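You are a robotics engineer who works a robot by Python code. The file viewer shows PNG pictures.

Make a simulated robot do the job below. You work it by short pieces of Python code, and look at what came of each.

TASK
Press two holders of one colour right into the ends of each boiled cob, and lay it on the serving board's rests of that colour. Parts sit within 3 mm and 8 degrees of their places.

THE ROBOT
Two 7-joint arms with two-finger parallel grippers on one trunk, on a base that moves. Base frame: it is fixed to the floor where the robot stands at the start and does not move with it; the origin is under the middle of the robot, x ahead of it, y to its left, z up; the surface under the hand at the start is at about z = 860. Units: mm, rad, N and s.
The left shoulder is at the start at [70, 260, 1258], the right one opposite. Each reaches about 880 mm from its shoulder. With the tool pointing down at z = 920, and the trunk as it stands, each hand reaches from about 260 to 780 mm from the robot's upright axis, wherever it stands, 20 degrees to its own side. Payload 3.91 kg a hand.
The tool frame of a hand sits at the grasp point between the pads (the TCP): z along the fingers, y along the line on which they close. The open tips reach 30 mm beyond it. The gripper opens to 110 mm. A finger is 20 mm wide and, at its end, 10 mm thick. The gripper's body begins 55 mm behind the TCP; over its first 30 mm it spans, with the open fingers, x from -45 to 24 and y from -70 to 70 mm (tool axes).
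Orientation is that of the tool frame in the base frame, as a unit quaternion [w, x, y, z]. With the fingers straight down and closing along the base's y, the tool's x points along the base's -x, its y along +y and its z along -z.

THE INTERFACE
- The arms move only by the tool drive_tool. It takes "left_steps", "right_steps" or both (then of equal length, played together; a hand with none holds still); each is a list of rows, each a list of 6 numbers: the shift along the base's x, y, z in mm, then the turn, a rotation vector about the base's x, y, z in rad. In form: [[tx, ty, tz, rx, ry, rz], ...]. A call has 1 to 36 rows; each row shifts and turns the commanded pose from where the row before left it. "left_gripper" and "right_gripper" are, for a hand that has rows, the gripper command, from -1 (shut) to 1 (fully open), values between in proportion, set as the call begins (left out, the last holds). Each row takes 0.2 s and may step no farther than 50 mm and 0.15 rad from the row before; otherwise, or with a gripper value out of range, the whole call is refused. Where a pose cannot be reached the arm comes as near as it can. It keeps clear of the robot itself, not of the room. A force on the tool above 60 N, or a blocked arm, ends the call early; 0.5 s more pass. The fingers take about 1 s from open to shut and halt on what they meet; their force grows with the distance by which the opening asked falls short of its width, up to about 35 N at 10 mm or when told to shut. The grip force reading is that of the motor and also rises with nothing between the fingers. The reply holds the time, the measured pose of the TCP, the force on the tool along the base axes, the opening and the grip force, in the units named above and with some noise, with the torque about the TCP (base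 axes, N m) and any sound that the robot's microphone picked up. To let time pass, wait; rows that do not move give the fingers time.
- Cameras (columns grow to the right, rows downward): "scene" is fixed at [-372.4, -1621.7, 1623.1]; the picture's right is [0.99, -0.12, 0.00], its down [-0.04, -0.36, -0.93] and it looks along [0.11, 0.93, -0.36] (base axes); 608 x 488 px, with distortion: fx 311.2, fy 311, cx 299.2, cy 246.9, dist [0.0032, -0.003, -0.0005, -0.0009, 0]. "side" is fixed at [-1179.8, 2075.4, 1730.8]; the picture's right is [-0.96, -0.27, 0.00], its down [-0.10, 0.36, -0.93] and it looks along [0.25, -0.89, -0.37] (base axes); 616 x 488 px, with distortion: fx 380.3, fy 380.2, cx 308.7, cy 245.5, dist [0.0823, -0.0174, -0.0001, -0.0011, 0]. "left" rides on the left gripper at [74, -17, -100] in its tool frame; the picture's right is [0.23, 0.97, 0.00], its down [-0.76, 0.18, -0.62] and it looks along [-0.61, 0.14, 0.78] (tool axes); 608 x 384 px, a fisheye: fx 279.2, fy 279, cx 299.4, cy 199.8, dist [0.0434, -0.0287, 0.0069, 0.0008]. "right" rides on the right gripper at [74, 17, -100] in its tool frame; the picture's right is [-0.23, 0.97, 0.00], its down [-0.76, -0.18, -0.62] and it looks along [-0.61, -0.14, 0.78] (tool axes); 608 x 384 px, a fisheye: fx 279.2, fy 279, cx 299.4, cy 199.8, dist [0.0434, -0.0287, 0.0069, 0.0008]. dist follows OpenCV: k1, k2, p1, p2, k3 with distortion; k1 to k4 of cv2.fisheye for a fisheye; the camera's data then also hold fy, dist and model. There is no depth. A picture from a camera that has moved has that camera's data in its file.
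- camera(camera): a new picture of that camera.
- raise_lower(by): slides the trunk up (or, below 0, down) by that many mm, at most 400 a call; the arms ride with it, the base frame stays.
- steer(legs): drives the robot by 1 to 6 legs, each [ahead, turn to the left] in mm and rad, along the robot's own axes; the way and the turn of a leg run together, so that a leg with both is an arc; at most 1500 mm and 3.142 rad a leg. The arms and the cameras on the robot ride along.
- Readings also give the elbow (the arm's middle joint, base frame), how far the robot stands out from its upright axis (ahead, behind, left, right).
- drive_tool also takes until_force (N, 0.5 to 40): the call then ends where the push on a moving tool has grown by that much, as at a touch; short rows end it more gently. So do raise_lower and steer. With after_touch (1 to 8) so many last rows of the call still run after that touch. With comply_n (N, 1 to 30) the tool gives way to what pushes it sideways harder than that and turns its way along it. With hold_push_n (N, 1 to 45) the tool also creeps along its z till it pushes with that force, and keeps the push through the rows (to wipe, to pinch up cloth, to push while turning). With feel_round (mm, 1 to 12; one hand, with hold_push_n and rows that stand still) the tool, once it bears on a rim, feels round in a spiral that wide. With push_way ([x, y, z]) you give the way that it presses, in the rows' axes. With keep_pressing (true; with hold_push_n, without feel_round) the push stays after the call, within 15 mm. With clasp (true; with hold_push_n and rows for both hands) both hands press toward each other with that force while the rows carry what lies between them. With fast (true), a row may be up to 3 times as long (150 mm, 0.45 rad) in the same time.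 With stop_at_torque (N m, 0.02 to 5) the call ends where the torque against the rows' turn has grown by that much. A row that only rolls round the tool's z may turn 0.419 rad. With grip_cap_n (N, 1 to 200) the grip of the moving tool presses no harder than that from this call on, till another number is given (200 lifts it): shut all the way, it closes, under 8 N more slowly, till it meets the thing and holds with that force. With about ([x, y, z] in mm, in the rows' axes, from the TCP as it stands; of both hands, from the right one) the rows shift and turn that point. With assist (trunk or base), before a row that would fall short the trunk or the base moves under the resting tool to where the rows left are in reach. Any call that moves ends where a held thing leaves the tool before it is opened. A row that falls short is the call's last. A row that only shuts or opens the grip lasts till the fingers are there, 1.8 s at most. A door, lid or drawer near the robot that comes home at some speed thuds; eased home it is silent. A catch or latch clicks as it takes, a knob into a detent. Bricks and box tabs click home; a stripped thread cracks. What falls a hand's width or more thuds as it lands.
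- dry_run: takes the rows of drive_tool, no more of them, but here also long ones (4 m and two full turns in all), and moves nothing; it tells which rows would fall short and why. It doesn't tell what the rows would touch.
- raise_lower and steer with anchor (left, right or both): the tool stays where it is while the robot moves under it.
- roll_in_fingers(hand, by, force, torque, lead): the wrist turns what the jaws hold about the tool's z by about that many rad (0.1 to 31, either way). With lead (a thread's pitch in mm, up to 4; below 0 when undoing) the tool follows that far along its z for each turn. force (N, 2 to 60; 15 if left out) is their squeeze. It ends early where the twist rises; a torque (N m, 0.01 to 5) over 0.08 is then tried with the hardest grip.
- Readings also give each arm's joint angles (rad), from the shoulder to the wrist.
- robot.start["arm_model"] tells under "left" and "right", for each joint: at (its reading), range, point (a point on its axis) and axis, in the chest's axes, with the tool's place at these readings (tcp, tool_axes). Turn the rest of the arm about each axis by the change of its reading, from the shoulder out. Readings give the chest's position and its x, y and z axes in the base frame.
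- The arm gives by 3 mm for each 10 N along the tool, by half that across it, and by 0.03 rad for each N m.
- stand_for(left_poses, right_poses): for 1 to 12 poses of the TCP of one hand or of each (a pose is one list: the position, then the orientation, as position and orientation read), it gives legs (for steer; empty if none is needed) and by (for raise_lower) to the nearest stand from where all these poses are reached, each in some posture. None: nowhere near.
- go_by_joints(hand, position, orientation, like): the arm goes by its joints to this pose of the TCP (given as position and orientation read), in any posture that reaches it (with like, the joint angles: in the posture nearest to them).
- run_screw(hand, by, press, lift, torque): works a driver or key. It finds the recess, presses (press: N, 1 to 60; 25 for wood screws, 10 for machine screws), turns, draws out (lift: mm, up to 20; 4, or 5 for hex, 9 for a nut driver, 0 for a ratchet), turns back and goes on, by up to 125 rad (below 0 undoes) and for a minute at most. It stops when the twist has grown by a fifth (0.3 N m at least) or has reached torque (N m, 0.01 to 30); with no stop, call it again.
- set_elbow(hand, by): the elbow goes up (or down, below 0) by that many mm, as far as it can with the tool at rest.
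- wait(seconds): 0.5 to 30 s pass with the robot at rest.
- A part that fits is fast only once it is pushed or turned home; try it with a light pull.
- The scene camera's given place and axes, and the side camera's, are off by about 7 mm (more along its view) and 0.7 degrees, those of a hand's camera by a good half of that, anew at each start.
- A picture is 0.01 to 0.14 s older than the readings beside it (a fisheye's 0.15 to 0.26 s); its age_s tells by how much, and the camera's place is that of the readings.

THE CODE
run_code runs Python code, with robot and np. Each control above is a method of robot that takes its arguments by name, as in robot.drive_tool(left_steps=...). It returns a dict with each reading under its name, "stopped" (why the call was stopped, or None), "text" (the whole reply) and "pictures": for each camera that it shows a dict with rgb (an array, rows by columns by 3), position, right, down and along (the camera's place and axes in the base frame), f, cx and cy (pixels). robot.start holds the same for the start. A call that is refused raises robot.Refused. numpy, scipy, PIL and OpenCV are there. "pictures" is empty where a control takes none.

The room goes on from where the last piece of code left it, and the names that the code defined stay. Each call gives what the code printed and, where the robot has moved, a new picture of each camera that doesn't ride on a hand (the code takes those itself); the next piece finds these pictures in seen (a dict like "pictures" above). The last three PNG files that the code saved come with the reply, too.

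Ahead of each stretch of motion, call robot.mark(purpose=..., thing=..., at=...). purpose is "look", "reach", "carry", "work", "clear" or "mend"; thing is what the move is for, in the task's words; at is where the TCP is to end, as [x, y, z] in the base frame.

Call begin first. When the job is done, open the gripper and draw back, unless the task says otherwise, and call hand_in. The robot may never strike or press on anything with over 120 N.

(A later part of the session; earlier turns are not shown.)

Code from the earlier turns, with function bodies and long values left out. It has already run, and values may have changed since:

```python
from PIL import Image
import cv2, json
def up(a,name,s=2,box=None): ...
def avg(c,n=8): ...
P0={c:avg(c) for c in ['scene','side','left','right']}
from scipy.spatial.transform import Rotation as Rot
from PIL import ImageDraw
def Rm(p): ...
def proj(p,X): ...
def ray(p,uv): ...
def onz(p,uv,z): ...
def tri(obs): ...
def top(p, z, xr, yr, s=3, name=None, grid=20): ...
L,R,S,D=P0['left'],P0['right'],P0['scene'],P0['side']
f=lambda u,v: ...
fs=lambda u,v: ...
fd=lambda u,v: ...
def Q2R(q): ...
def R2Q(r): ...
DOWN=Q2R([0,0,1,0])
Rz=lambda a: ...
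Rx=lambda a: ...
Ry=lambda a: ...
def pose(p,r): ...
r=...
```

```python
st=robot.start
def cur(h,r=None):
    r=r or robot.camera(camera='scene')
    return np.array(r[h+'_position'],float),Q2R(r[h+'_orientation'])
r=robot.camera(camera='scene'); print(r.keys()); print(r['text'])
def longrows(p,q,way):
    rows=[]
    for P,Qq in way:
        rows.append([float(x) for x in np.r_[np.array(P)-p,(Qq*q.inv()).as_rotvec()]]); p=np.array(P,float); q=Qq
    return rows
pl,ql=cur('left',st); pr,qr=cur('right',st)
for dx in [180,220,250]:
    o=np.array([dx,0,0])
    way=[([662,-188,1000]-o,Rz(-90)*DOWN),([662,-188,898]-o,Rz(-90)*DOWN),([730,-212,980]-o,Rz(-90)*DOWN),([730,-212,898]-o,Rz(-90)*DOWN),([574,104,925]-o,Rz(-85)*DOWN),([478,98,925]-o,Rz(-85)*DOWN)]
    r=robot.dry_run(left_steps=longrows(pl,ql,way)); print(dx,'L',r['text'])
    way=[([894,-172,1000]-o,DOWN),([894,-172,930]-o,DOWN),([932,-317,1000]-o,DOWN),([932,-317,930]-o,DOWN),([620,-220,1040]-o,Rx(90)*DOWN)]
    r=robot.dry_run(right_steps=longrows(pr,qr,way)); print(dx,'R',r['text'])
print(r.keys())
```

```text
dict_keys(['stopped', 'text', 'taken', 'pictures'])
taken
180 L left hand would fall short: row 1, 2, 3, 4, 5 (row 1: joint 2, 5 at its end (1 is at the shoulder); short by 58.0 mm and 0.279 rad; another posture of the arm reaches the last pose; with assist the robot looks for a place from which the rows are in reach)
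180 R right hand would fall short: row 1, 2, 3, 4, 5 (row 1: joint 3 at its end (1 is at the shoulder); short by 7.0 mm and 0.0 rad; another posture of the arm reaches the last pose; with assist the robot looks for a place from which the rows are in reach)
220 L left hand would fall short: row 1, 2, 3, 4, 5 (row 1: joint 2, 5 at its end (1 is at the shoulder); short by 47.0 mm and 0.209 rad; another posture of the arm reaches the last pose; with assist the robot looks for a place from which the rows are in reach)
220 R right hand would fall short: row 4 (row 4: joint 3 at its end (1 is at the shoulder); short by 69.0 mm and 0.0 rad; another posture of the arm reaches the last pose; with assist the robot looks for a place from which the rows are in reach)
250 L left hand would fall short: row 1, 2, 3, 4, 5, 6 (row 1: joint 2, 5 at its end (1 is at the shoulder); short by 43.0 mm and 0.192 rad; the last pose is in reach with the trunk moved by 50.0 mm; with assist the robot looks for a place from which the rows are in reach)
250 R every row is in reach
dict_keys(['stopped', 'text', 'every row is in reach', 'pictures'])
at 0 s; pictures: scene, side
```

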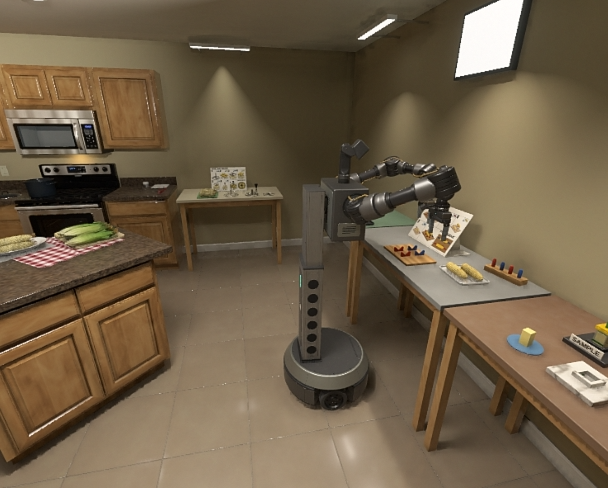

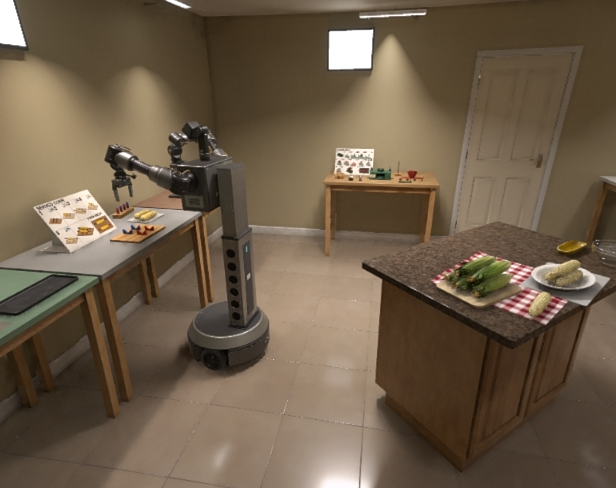

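```python
AM=robot.start['arm_model']
def rod(a,t):
    K=np.array([[0,-a[2],a[1]],[a[2],0,-a[0]],[-a[1],a[0],0]]); return np.eye(3)+np.sin(t)*K+(1-np.cos(t))*K@K
MD={h:dict(at=np.array(AM[h]['at']),rg=np.array(AM[h]['range']),pt=np.array(AM[h]['point']),ax=np.array([np.array(a)/np.linalg.norm(a) for a in AM[h]['axis']]),tcp=np.array(AM[h]['tcp']),T=np.array(AM[h]['tool_axes']).T) for h in ['left','right']}
def fk(h,q):
    m=MD[h]; Rr=np.eye(3); t=np.zeros(3); pts=[];axs=[]
    for i in range(7):
        pts.append(Rr@m['pt'][i]+t); axs.append(Rr@m['ax'][i])
        Ri=rod(m['ax'][i],q[i]-m['at'][i]); t=t+Rr@(m['pt'][i]-Ri@m['pt'][i]); Rr=Rr@Ri
    return Rr@m['tcp']+t,Rr@m['T'],np.array(pts),np.array(axs)
def ik(h,P,Rt,q0,marg=0.01,it=60):
    m=MD[h]; q=np.array(q0,float); lo=m['rg'][:,0]+marg; hi=m['rg'][:,1]-marg; q=np.clip(q,lo,hi); W=300.
    for k in range(it):
        p,T,pts,axs=fk(h,q)
        e=np.r_[P-p,W*Rot.from_matrix(Rt@T.T).as_rotvec()]
        n=np.linalg.norm(e)
        if n<0.3: break
        if n>80: e*=80/n
        J=np.r_[np.cross(axs,p-pts).T,W*axs.T]
        free=np.ones(7,bool)
        for _ in range(3):
            Jf=J*free; dq=Jf.T@np.linalg.solve(Jf@Jf.T+100*np.eye(6),e)
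            bad=((q<=lo+1e-6)&(dq<0))|((q>=hi-1e-6)&(dq>0))
            if not (bad&free).any(): break
            free&=~bad
        q=np.clip(q+dq,lo,hi)
    return q,n
import time
t0=time.time()
for dz in [-300,-360,-430]:
    print('left down, tcp-chest z',dz)
    ys=range(400,-351,-50)
    print('    ',' '.join('%4d'%y for y in ys))
    for x in range(750,149,-50):
        s=[]
        for y in ys:
            q,n=ik('left',np.array([x,y,dz]),(Rz(-90)*DOWN).as_matrix(),MD['left']['at'],it=40)
            s.append('   .' if n<1 else '%4d'%n)
        print('%4d'%x,' '.join(s))
print(time.time()-t0)
```

```text
left down, tcp-chest z -300
      400  350  300  250  200  150  100   50    0  -50 -100 -150 -200 -250 -300 -350
 750  178  117   82  230  126   82  373  178  309   79   99  124  154  186  220  256
 700    3    .    .    .    .    .    9   55   29   46   70  100  132  166  203  240
 650    .    .    .    .    .    .    .    .    .   18   48   81  116  152  190  228
 600    .    .    .    .    .    .    .    .    .    .   89   70  107  144  183  222
 550    .    .    .    .    .    .    .    .    .    .    .   88  104  142  180  220
 500    .    .    .    .    .    .    .    .    .    .    .   15   51  273  309  321
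 450    .    .    .    .    .    .    .    .    .    .    .    5   42   80  181  289
 400    .    .    .    .    .    .    .    .    .    .    .    3   40   78  117  345
 350    .    .    .    .    .    .    .    .    .    .    .    8   44   81  119  159
 300    .   15   25   26   19    5    .    .    .    .    .   20   54   90  127  165
 250   32   51   63   65   56   39   15    .    .    .    9   38   69  103  138  175
 200   62   84   98  101   91   70   44   15    .   12   34   60   89  120  153  188
 150  222  112  131  135  121   98   70   41   43   43   62   85  111  140  171  203
left down, tcp-chest z -360
      400  350  300  250  200  150  100   50    0  -50 -100 -150 -200 -250 -300 -350
 750   87   94   89   98   70   57  219  120  324   86  106  131  160  192  226  262
 700   10    .    .    .    .    5   20   78   36   53   77  106  138  172  208  245
 650    .    .    .    .    .    .    .    .    1   24   53   86  121  157  195  233
 600    .    .    .    .    .    .    .    .    .    .   38   74  110  148  186  225
 550    .    .    .    .    .    .    .    .    .    .    5   51  208  274  183  222
 500    .    .    .    .    .    .    .    .    .    .    .   19  275  224  257  224
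 450    .    .    .    .    .    .    .    .    .    .    .    8   44  101  271  362
 400    .    .    .    .    .    .    .    .    .    .    .    4   40   78  163  308
 350    .    .    .    .    .    .    .    .    .    .    .    8   43   80  118  157
 300    .    .    .    .    .    .    .    .    .    .    .   19   52   86  123  161
 250    4   21   32   34   27   12    .    .    .    .    7   35   65   98  132  168
 200   30   50   63   66   58   40   17    .    .    9   30   55   82  112  144  177
 150   49   72   88   94   84   64   41   18   24   37   55   77  102  129  158  188
left down, tcp-chest z -430
      400  350  300  250  200  150  100   50    0  -50 -100 -150 -200 -250 -300 -350
 750   95  145  241  158  167  364  138  140  182  194  119  143  172  203  237  272
 700   47   34   17   15   15   29   68   72  331   66   89  117  148  182  217  254
 650    .    .    .    .    .    .    .    .   15   35   63   95  129  165  202  240
 600    .    .    .    .    .    .    .    .    .   12   45   80  116  154  192  231
 550    .    .    .    .    .    .    .    .    .    .   14  109  222  199  186  226
 500    .    .    .    .    .    .    .    .    .    .    .   30  232  259  336  423
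 450    .    .    .    .    .    .    .    .    .    .    .   12  133  412  372  368
 400    .    .    .    .    .    .    .    .    .    .    .    5  207  281  319  395
 350    .    .    .    .    .    .    .    .    .    .    .    6   40  260  281  305
 300    .    .    .    .    .    .    .    .    .    .    .   13   46   80  116  399
 250    .    .    .    .    .    .    .    .    .    .    .   26   56   87  121  158
 200    .    .   10   14    8    .    .    .    .    .   19   42   69   97  127  162
 150    .   15   29   35   30   15   24    2   10   23   40   61   84  108  210  218
3.501927375793457
at 0 s; pictures: none, as the robot has not moved
```

```python
# rectify the "from above" panel by its board corners
def rect_by_corners(p,cs,W,H,s,pad=10):
    v=np.array([ray(p,c) for c in cs]); m=v.mean(0); m/=np.linalg.norm(m)
    e1=np.cross(m,[0,0,1.]); e1/=np.linalg.norm(e1); e2=np.cross(m,e1)
    n=np.c_[v@e1/(v@m),v@e2/(v@m)]
    Hm=cv2.getPerspectiveTransform(np.float32([[0,0],[W,0],[W,H],[0,H]]),np.float32(n))
    xs,ys=np.meshgrid(np.arange(-pad,W+pad,1/s),np.arange(-pad,H+pad,1/s))
    q=np.stack([xs,ys,np.ones_like(xs)],-1)@Hm.T; q=q[...,:2]/q[...,2:]
    X=p['position']+100*(m+q[...,:1]*e1+q[...,1:]*e2)
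    uv=proj(p,X).astype(np.float32)
    return cv2.remap(p['rgb'],uv[...,0],uv[...,1],cv2.INTER_CUBIC)
g=lambda u,v:(607-(95+u/5-.5),383-(40+v/5-.5))
im=rect_by_corners(L,[g(852,492),g(1357,537),g(1315,838),g(851,796)],300,200,4)
im=Image.fromarray(im); d=ImageDraw.Draw(im,'RGBA')
for x in range(0,301,10):
    d.line([((x+10)*4,0),((x+10)*4,im.height)],fill=(0,255,255,60)); d.text(((x+10)*4,2),str(x-150),fill=(0,0,0,255))
im.save('l.png')
def feas(h,P,Rt,q0=None):
    q0=MD[h]['at'] if q0 is None else q0
    q,n=ik(h,np.array(P,float),Rt.as_matrix(),q0,it=60); return n<1,q
def margin(h,P,Rt):
    ok,q=feas(h,P,Rt)
    if not ok: return -1
    for m in [10,20,30,40,50]:
        for a in np.arange(0,6.28,0.785):
            if not feas(h,np.array(P)+m*np.array([np.cos(a),np.sin(a),0]),Rt,q)[0]: return m-10
    return 50
def chk(bx,by,hd,cz,tilt):
    Rb=Rz(-hd); tr=lambda P:Rb.apply(np.array(P,float)-[bx,by,cz])
    o=[margin('left',tr(P),Rb*Rz(-90)*DOWN) for P in ([662,-188,898],[730,-212,898],[478,98,925],[574,104,925])]
    o+=[margin('right',tr(P),Rb*Rz(14)*Ry(-tilt)*DOWN) for P in ([894,-172,925],[932,-317,925])]
    return o
for a in [(255,-110,0,1258,0),(255,-110,0,1330,0),(200,-120,0,1330,15),(200,-120,0,1330,20),(200,-120,0,1360,20),(190,-130,0,1320,20),(210,-90,-4,1350,20),(220,-70,-7,1370,25),(230,-30,-12,1400,30),(230,-30,-12,1420,35)]:
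    print(a,chk(*a))
```

```text
(255, -110, 0, 1258, 0) [50, 30, -1, 0, 30, 30]
(255, -110, 0, 1330, 0) [50, 20, -1, 50, 20, 10]
(200, -120, 0, 1330, 15) [50, -1, 20, 50, 20, 20]
(200, -120, 0, 1330, 20) [50, -1, 20, 50, 40, 40]
(200, -120, 0, 1360, 20) [50, 10, 50, 50, 30, 30]
(190, -130, 0, 1320, 20) [50, 0, 20, 50, 30, 30]
(210, -90, -4, 1350, 20) [50, 10, 20, 50, 40, 20]
(220, -70, -7, 1370, 25) [50, 10, 40, 50, 50, 30]
(230, -30, -12, 1400, 30) [50, 20, 50, 50, 40, 10]
(230, -30, -12, 1420, 35) [50, 20, 50, 50, 40, 10]
at 0 s; pictures: l.png
```

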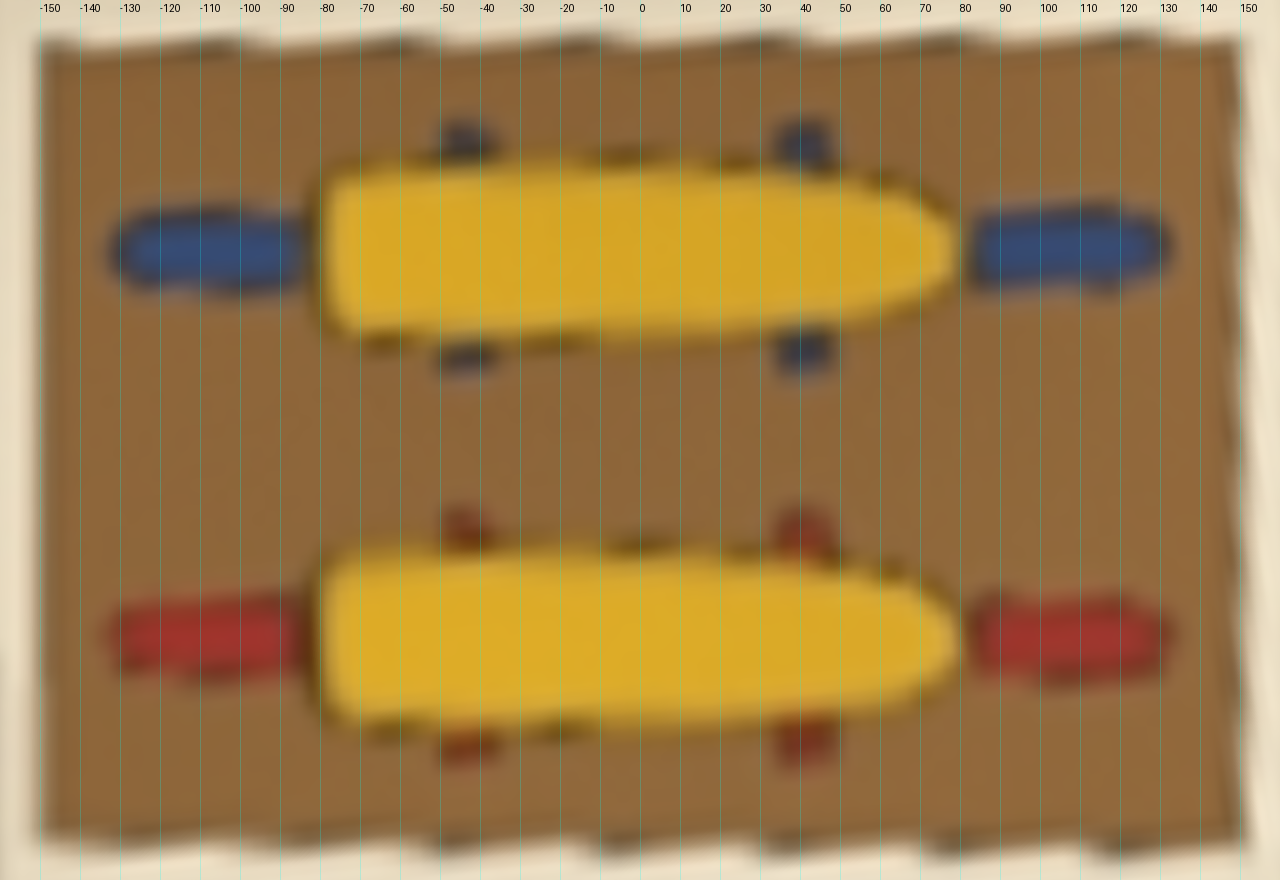

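```python
def emu(bx,by,hd,cz,way):
    Rb=Rz(-hd); return [(Rb.apply(np.array(P,float)-[bx,by,0])-[0,0,cz-1257.4],Rb*Q) for P,Q in way]
for a in [(255,-110,0,1258),(255,-110,0,1300),(260,-110,0,1330),(265,-115,0,1300)]:
    Y=lambda d:Rz(d)*DOWN
    way=[([662,-150,1020],Y(-90)),([662,-188,898],Y(-90)),([662,-188,960],Y(-90)),([660,-120,1000],Y(-180)),([660,-60,1020],Y(-270)),([660,-60,1020],Y(-180)),([660,-60,1020],Y(-90)),
         ([574,104,980],Y(-85)),([574,104,925],Y(-85)),([574,104,1000],Y(-85)),([730,-180,1000],Y(-90)),([730,-212,898],Y(-90)),([730,-212,960],Y(-90)),([660,-60,1020],Y(-90)),([478,98,980],Rz(5)*Ry(20)*Y(-90)),([478,98,925],Rz(5)*Ry(20)*Y(-90))]
    r=robot.dry_run(left_steps=longrows(pl,ql,emu(*a,way))); print(a,'L',r['text'])
    for yaw in [14,-76,104]:
        way=[([894,-172,1000],Y(yaw)),([894,-172,930],Y(yaw)),([894,-172,1000],Y(yaw)),([660,-230,1015],Rx(90)*DOWN),([660,-165,1015],Rx(90)*DOWN),([660,-230,1015],Rx(90)*DOWN),([932,-317,1000],Y(yaw)),([932,-317,930],Y(yaw)),([932,-317,1000],Y(yaw)),([660,-230,1015],Rx(90)*DOWN),([660,-165,1015],Rx(90)*DOWN)]
        r=robot.dry_run(right_steps=longrows(pr,qr,emu(*a,way))); print(a,yaw,'R',r['text'])
```

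```text
(255, -110, 0, 1258) L left hand would fall short: row 8, 9, 10, 15, 16 (row 8: joint 3, 4 at its end (1 is at the shoulder); short by 23.0 mm and 0.017 rad; the last pose is in reach with the trunk moved by 50.0 mm; with assist the robot looks for a place from which the rows are in reach)
(255, -110, 0, 1258) 14 R every row is in reach
(255, -110, 0, 1258) -76 R right hand would fall short: row 1, 2, 3, 4, 7, 8, 9, 10 (row 1: joint 5, 7 at its end (1 is at the shoulder); short by 306.0 mm and 1.204 rad; another posture of the arm reaches the last pose; with assist the robot looks for a place from which the rows are in reach)
(255, -110, 0, 1258) 104 R every row is in reach
(255, -110, 0, 1300) L left hand would fall short: row 10, 15 (row 10: joint 3, 4 at its end (1 is at the shoulder); short by 10.0 mm and 0.0 rad; another posture of the arm reaches the last pose; with assist the robot looks for a place from which the rows are in reach)
(255, -110, 0, 1300) 14 R every row is in reach
(255, -110, 0, 1300) -76 R right hand would fall short: row 1, 2, 3, 4, 7, 8, 9, 10 (row 1: joint 5, 7 at its end (1 is at the shoulder); short by 327.0 mm and 1.204 rad; another posture of the arm reaches the last pose; with assist the robot looks for a place from which the rows are in reach)
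(255, -110, 0, 1300) 104 R every row is in reach
(260, -110, 0, 1330) L left hand would fall short: row 15 (row 15: joint 3, 4 at its end (1 is at the shoulder); short by 13.0 mm and 0.017 rad; another posture of the arm reaches the last pose; with assist the robot looks for a place from which the rows are in reach)
(260, -110, 0, 1330) 14 R every row is in reach
(260, -110, 0, 1330) -76 R right hand would fall short: row 1, 2, 3, 4, 7, 8, 9, 10 (row 1: joint 5, 7 at its end (1 is at the shoulder); short by 341.0 mm and 1.204 rad; another posture of the arm reaches the last pose; with assist the robot looks for a place from which the rows are in reach)
(260, -110, 0, 1330) 104 R every row is in reach
(265, -115, 0, 1300) L left hand would fall short: row 8, 10, 15, 16 (row 8: joint 3, 4 at its end (1 is at the shoulder); short by 12.0 mm and 0.0 rad; another posture of the arm reaches the last pose; with assist the robot looks for a place from which the rows are in reach)
(265, -115, 0, 1300) 14 R every row is in reach
(265, -115, 0, 1300) -76 R right hand would fall short: row 1, 2, 3, 4, 7, 8, 9, 10 (row 1: joint 5, 7 at its end (1 is at the shoulder); short by 326.0 mm and 1.204 rad; another posture of the arm reaches the last pose; with assist the robot looks for a place from which the rows are in reach)
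(265, -115, 0, 1300) 104 R every row is in reach
at 0 s; pictures: scene, side
```

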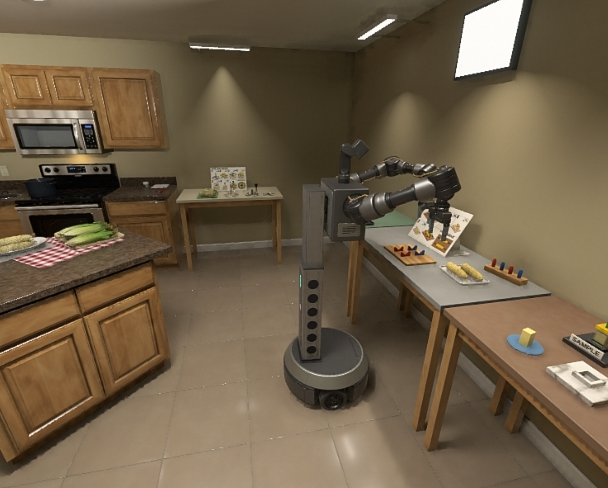

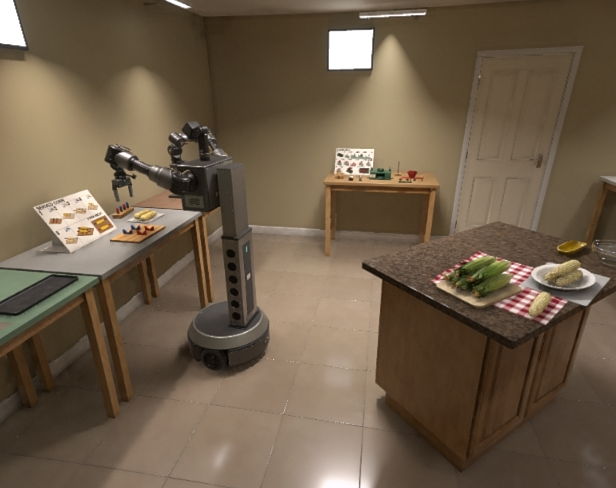

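```python
for a in [(250,-110,0,1330),(240,-115,0,1330),(240,-125,2,1330),(235,-125,2,1340),(230,-135,3,1335),(240,-125,2,1360)]:
    way=[([662,-150,1020],Y(-90)),([662,-188,898],Y(-90)),([662,-188,960],Y(-90)),([660,-120,1000],Y(-180)),([660,-60,1020],Y(-270)),([660,-60,1020],Y(-180)),([660,-60,1020],Y(-90)),
         ([574,104,980],Y(-85)),([574,104,925],Y(-85)),([574,104,1000],Y(-85)),([730,-180,1000],Y(-90)),([735,-217,893],Y(-90)),([730,-212,960],Y(-90)),([660,-60,1020],Y(-90)),([478,98,975],Rz(5)*Ry(15)*Y(-90)),([478,98,925],Rz(5)*Ry(15)*Y(-90)),([478,98,925],Y(-85))]
    r=robot.dry_run(left_steps=longrows(pl,ql,emu(*a,way))); print(a,'L',r['text'][:150])
    for ex in [0,15]:
        yaw=14
        way=[([894+ex,-172,1000],Y(yaw)),([894+ex,-172,925],Y(yaw)),([894,-172,1000],Y(yaw)),([660,-230,1015],Rx(90)*DOWN),([660,-165,1015],Rx(90)*DOWN),([660,-230,1015],Rx(90)*DOWN),([932+ex,-317,1000],Y(yaw)),([932+ex,-317,925],Y(yaw)),([932,-317,1000],Y(yaw)),([660,-230,1015],Rx(90)*DOWN),([660,-165,1015],Rx(90)*DOWN)]
        r=robot.dry_run(right_steps=longrows(pr,qr,emu(*a,way))); print(a,ex,'R',r['text'][:150])
    print(chk(*a,0))
print('leg',onz(S,(270+642/4,130+1275/4),0))
```

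```text
(250, -110, 0, 1330) L left hand would fall short: row 15, 17 (row 15: joint 3, 4 at its end (1 is at the shoulder); short by 21.0 mm and 0.017 rad; the last pose is in reac
(250, -110, 0, 1330) 0 R every row is in reach
(250, -110, 0, 1330) 15 R every row is in reach
[50, 10, -1, 50, 10, 10]
(240, -115, 0, 1330) L left hand would fall short: row 15 (row 15: joint 3, 4 at its end (1 is at the shoulder); short by 6.0 mm and 0.0 rad; the last pose is in reach with 
(240, -115, 0, 1330) 0 R every row is in reach
(240, -115, 0, 1330) 15 R right hand would fall short: row 2, 8 (row 2: joint 3 at its end (1 is at the shoulder); short by 34.0 mm and 0.0 rad; another posture of the arm reac
[50, 10, -1, 50, 0, 0]
(240, -125, 2, 1330) L every row is in reach
(240, -125, 2, 1330) 0 R every row is in reach
(240, -125, 2, 1330) 15 R right hand would fall short: row 2, 8 (row 2: joint 3 at its end (1 is at the shoulder); short by 8.0 mm and 0.0 rad; another posture of the arm reach
[50, 10, -1, 50, 10, 10]
(235, -125, 2, 1340) L every row is in reach
(235, -125, 2, 1340) 0 R every row is in reach
(235, -125, 2, 1340) 15 R right hand would fall short: row 2, 8 (row 2: joint 3 at its end (1 is at the shoulder); short by 36.0 mm and 0.0 rad; another posture of the arm reac
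[50, 10, 0, 50, 0, 0]
(230, -135, 3, 1335) L every row is in reach
(230, -135, 3, 1335) 0 R every row is in reach
(230, -135, 3, 1335) 15 R right hand would fall short: row 2, 8 (row 2: joint 3 at its end (1 is at the shoulder); short by 47.0 mm and 0.0 rad; another posture of the arm reac
[50, 0, 10, 50, 0, 0]
(240, -125, 2, 1360) L every row is in reach
(240, -125, 2, 1360) 0 R every row is in reach
(240, -125, 2, 1360) 15 R right hand would fall short: row 2, 8 (row 2: joint 3 at its end (1 is at the shoulder); short by 38.0 mm and 0.0 rad; another posture of the arm reac
[50, 10, 30, 50, 0, 0]
leg [ 473.5  -539.73    0.  ]
at 0 s; pictures: scene, side
```

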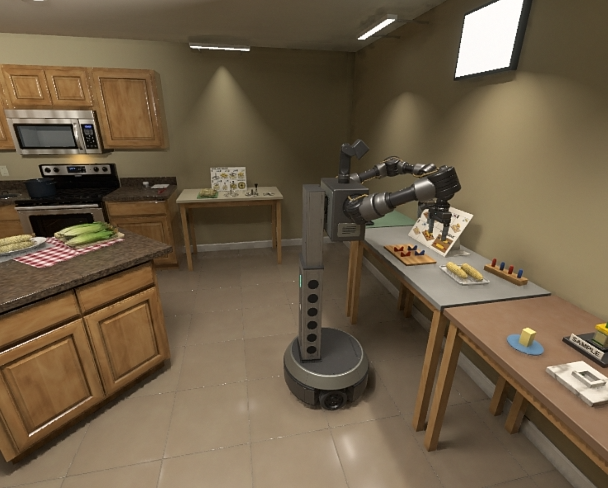

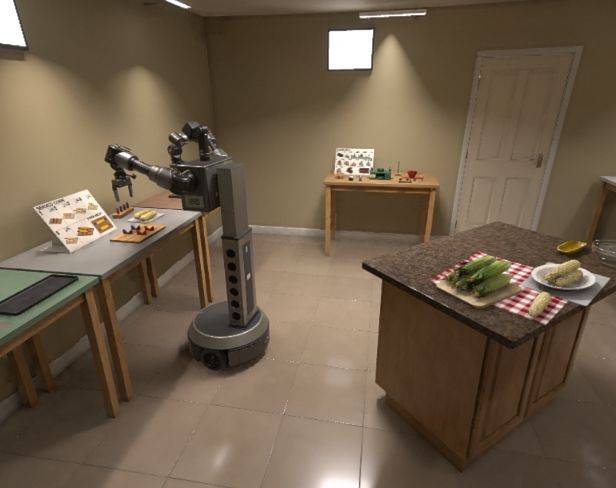

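```python
from scipy.optimize import least_squares
def endpose(legs):
    x=y=h=0
    for l,t in legs:
        for i in range(200):
            h+=t/400; x+=l/200*np.cos(h); y+=l/200*np.sin(h); h+=t/400
    return np.array([x,y,h])
mk=lambda v:[[50,-v[0]],[v[1],0],[50,v[0]+0.035]]
s=least_squares(lambda v:endpose(mk(v))[:2]-[242,-125],[0.6,180]); legs=[[float(a),float(b)] for a,b in mk(s.x)]; print(legs,endpose(legs))
SH={}
def shot(name,c,n=6):
    acc=0;ps=[]
    for i in range(n):
        p=robot.camera(camera=c)['pictures'][c]; acc=acc+p['rgb'].astype(float); ps.append(p)
    p=dict(p); p['rgb']=(acc/n).round().astype(np.uint8)
    for k in ['position','right','down','along']: p[k]=np.mean([q[k] for q in ps],0)
    p['cam']=c; p['sd']=np.std([q['position'] for q in ps],0); SH[name]=p; return p
for c,n in [('left','L0'),('right','R0')]: SH[n]=dict(P0[c],cam=c)
robot.mark(purpose='reach',thing='boiled cobs and holders',at=[825,-10,1206])
r=robot.raise_lower(by=85); print(r['text'])
shot('L1','left'); shot('R1','right')
r=robot.steer(legs=legs); print(r['text']); last=r
shot('L2','left'); shot('R2','right'); print(SH['L2']['sd'])
up(SH['L1']['rgb'],'a.png',2.5); up(SH['L2']['rgb'],'l.png',2.5); up(SH['R2']['rgb'],'r.png',2.5)
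```

```text
[[50.0, -0.5841307731499218], [176.73765962052676, 0.0], [50.0, 0.6191307731499218]] [ 242.   -125.      0.04]
t: 1.6
left_position: [588.0, 94.4, 1205.6]
left_orientation: [-0.001, 0.0, 1.0, 0.0]
left_ft_force: [0.5, -0.1, 0.0]
left_torque: [-0.01, 0.01, 0.01]
left_grip_width: 110.0
left_grasp_force: 0.1
left_joint angles: [1.951, 0.115, -1.85, 1.281, -1.461, 0.429, 2.707]
left_elbow: [426.8, 274.0, 1478.3]
right_position: [450.3, -294.1, 1242.9]
right_orientation: [0.0, -0.001, 1.0, 0.0]
right_ft_force: [-1.2, 0.7, -0.3]
right_torque: [-0.03, 0.01, 0.01]
right_grip_width: 110.4
right_grasp_force: 0.0
right_joint angles: [2.204, 0.747, -1.881, 2.091, -1.461, 0.461, 2.868]
right_elbow: [317.5, -498.0, 1512.8]
trunk travel left (down, up): [-853.0, 87.0]
robot x, y, heading: [-1.7, 0.5, -0.003]
stands out: [639.0, 284.0, 349.0, 570.0]
chest position: [1.1, -1.0, 1344.3]
chest axes: [[1.0, 0.0, -0.0007], [0.0, 1.0, 0.0003], [0.0007, -0.0003, 1.0]]
t: 7.0
left_position: [821.5, 10.8, 1205.9]
left_orientation: [-0.001, -0.03, 1.0, 0.0]
left_ft_force: [0.2, -0.3, 0.6]
left_torque: [0.0, 0.01, -0.02]
left_grip_width: 110.0
left_grasp_force: 0.1
left_joint angles: [1.951, 0.117, -1.848, 1.281, -1.463, 0.428, 2.705]
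left_elbow: [651.1, 180.7, 1475.7]
right_position: [707.5, -385.6, 1243.8]
right_orientation: [0.0, -0.029, 1.0, 0.0]
right_ft_force: [0.1, -0.5, -0.3]
right_torque: [0.05, -0.02, -0.01]
right_grip_width: 110.4
right_grasp_force: 0.1
right_joint angles: [2.203, 0.747, -1.88, 2.091, -1.463, 0.461, 2.868]
right_elbow: [585.2, -594.2, 1512.4]
trunk travel left (down, up): [-854.0, 86.0]
robot x, y, heading: [243.2, -115.3, 0.053]
stands out: [638.0, 284.0, 350.0, 570.0]
chest position: [243.3, -119.4, 1342.8]
chest axes: [[0.9983, 0.0577, -0.0002], [-0.0577, 0.9983, 0.0001], [0.0002, -0.0001, 1.0]]
[0. 0. 0.]
at 7 s; pictures: scene, side, a.png, l.png, r.png
```

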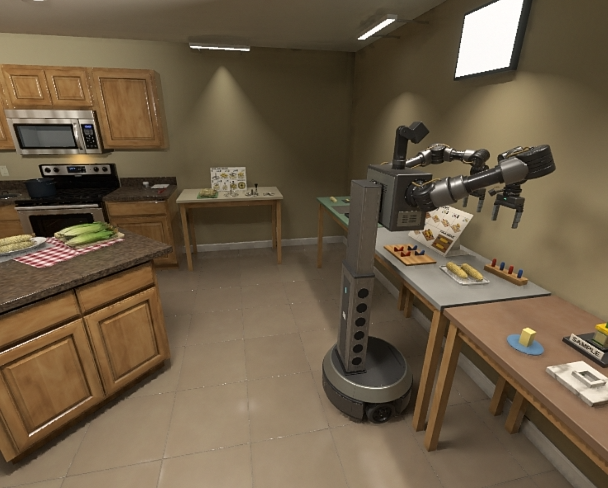

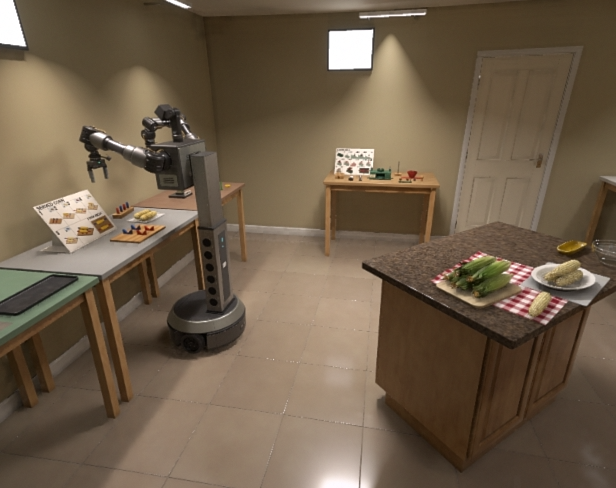

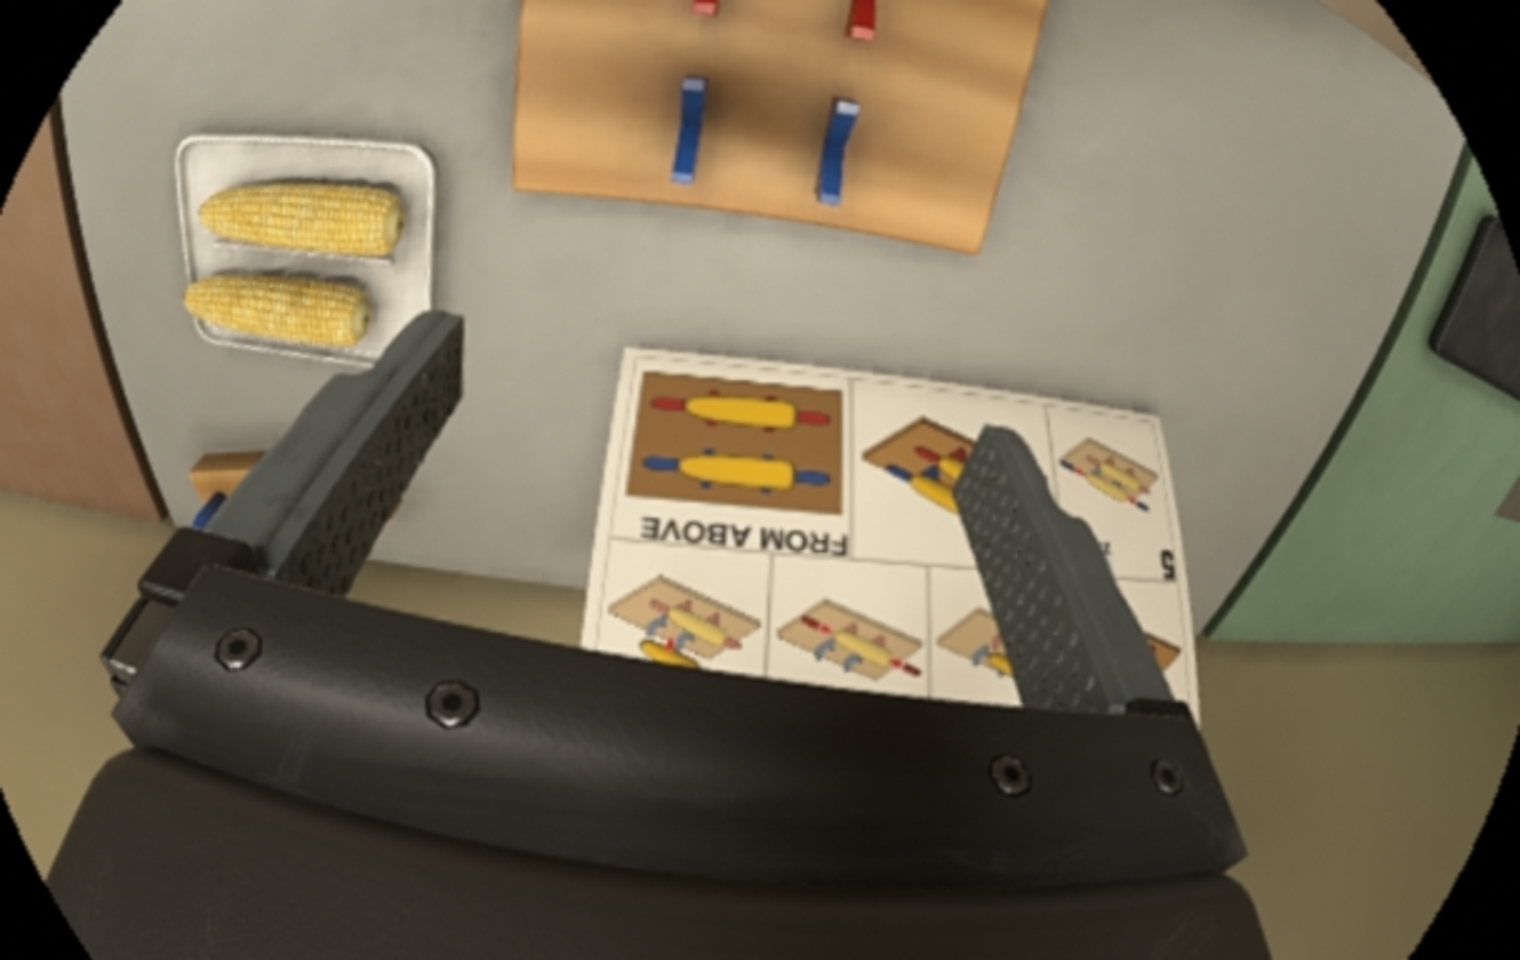

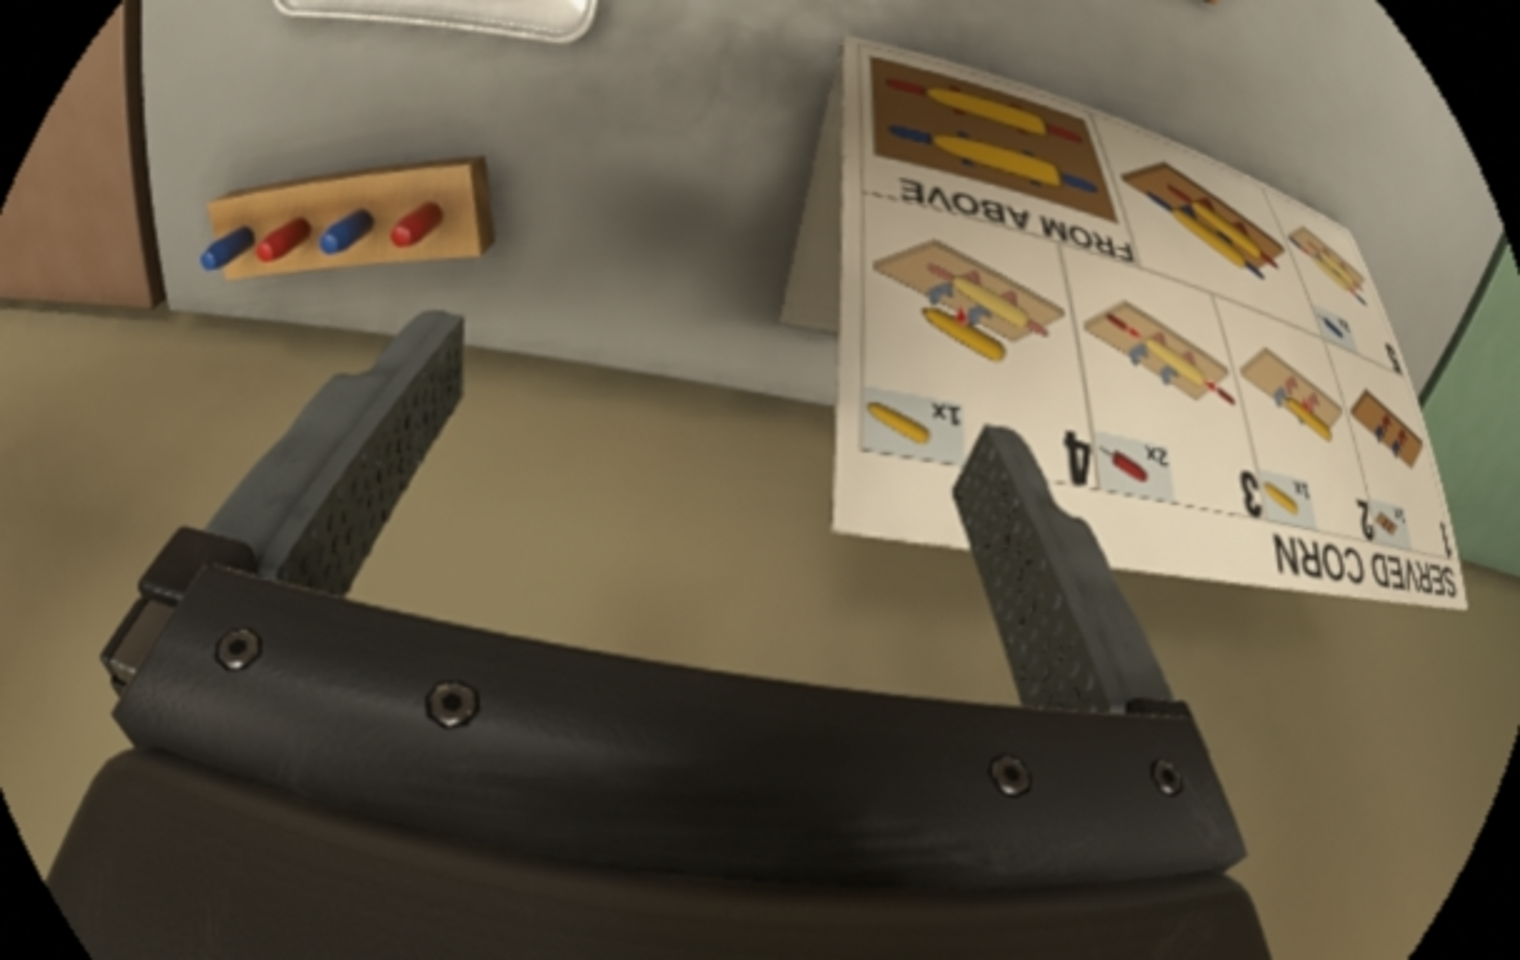

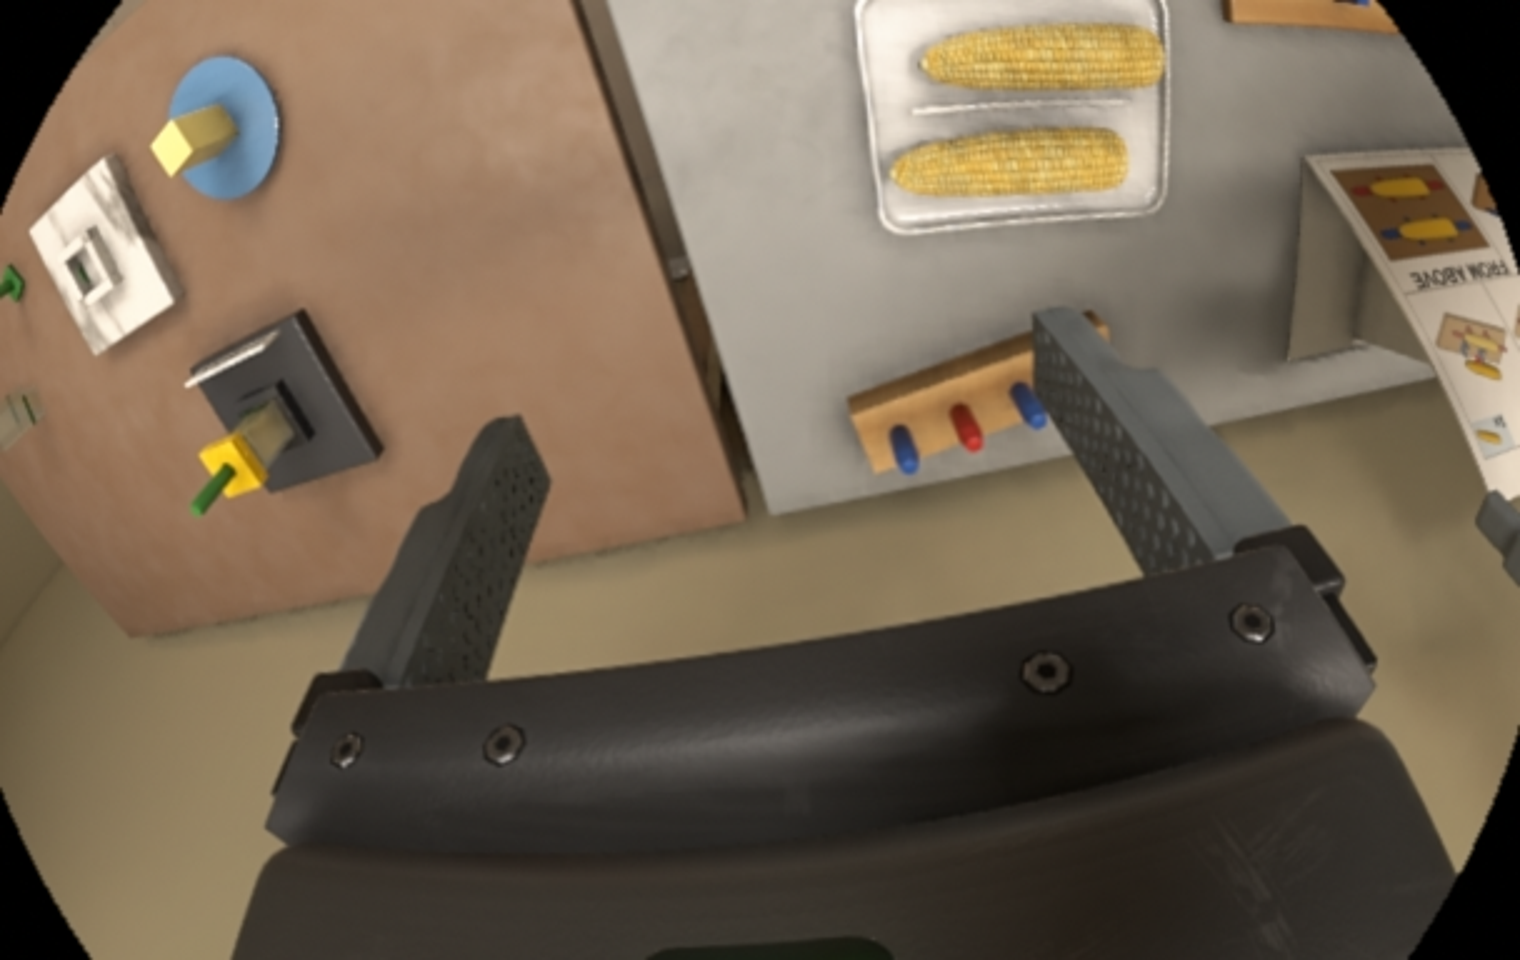

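```python
def crop(p,c,half=20,s=10,marks=(),label='',tick=5):
    hx,hy=(half,half) if np.isscalar(half) else half
    u0,v0=int(round(c[0]))-hx,int(round(c[1]))-hy
    im=Image.fromarray(p['rgb']).crop((u0,v0,u0+2*hx,v0+2*hy)).resize((2*hx*s,2*hy*s),Image.BICUBIC)
    d=ImageDraw.Draw(im,'RGBA'); T=lambda u,v:((u-u0+.5)*s,(v-v0+.5)*s)
    for u in range(u0,u0+2*hx):
        if u%tick==0:
            x=T(u,0)[0]; d.line([(x,0),(x,6)],fill=(0,255,255,255))
            if u%(2*tick)==0: d.text((x-8,7),str(u),fill=(0,255,255,255))
    for v in range(v0,v0+2*hy):
        if v%tick==0:
            y=T(0,v)[1]; d.line([(0,y),(6,y)],fill=(0,255,255,255))
            if v%(2*tick)==0: d.text((8,y-5),str(v),fill=(0,255,255,255))
    for m in marks:
        x,y=T(*m[:2]); d.ellipse([x-1.2,y-1.2,x+1.2,y+1.2],fill=(0,255,0,255) if len(m)<3 else m[2])
    d.text((25,im.height-14),label,fill=(255,255,0,255))
    return im
def sheet(ims,name,cols=4):
    w=max(i.width for i in ims); h=max(i.height for i in ims); rows=(len(ims)+cols-1)//cols
    o=Image.new('RGB',(w*min(cols,len(ims)),h*rows))
    for k,i in enumerate(ims): o.paste(i,((k%cols)*w,(k//cols)*h))
    o.save(name)
# nominal mounts
for n,rr,h in [('L0',st,'left'),('L2',last,'left'),('R0',st,'right'),('R2',last,'right')]:
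    p,q=cur(h,rr); print(n,q.inv().apply(SH[n]['position']-p), np.round(q.inv().apply(Rm(SH[n])),4).tolist())
def bright(p,gm=0.6): return dict(p,rgb=(255*(p['rgb']/255.)**gm).astype(np.uint8))
sheet([crop(SH['L2'],(452,187),20,18),crop(SH['L2'],(166,89),20,18)],'a.png')
sheet([crop(bright(SH['L2']),(140,180),(65,70),6),crop(bright(SH['L2']),(425,225),(65,70),6)],'l.png')
sheet([crop(bright(SH['R1']),(180,225),(65,70),6),crop(bright(SH['R1']),(465,180),(65,70),6)],'r.png')
```

```text
L0 [  74.2  -16.6 -100.8] [[0.2283, 0.9736, -0.0005], [-0.7624, 0.1785, -0.6221], [-0.6055, 0.1424, 0.783]]
L2 [  73.8   -17.71 -101.55] [[0.2243, 0.9745, -0.0013], [-0.7611, 0.1743, -0.6248], [-0.6087, 0.1411, 0.7808]]
R0 [  73.66   18.05 -100.9 ] [[-0.2295, 0.9733, -0.0004], [-0.7611, -0.1797, -0.6233], [-0.6067, -0.1427, 0.782]]
R2 [  74.32   17.34 -100.6 ] [[-0.2298, 0.9732, 0.0], [-0.7612, -0.1797, -0.6231], [-0.6064, -0.1432, 0.7821]]
at 7 s; pictures: a.png, l.png, r.png
```

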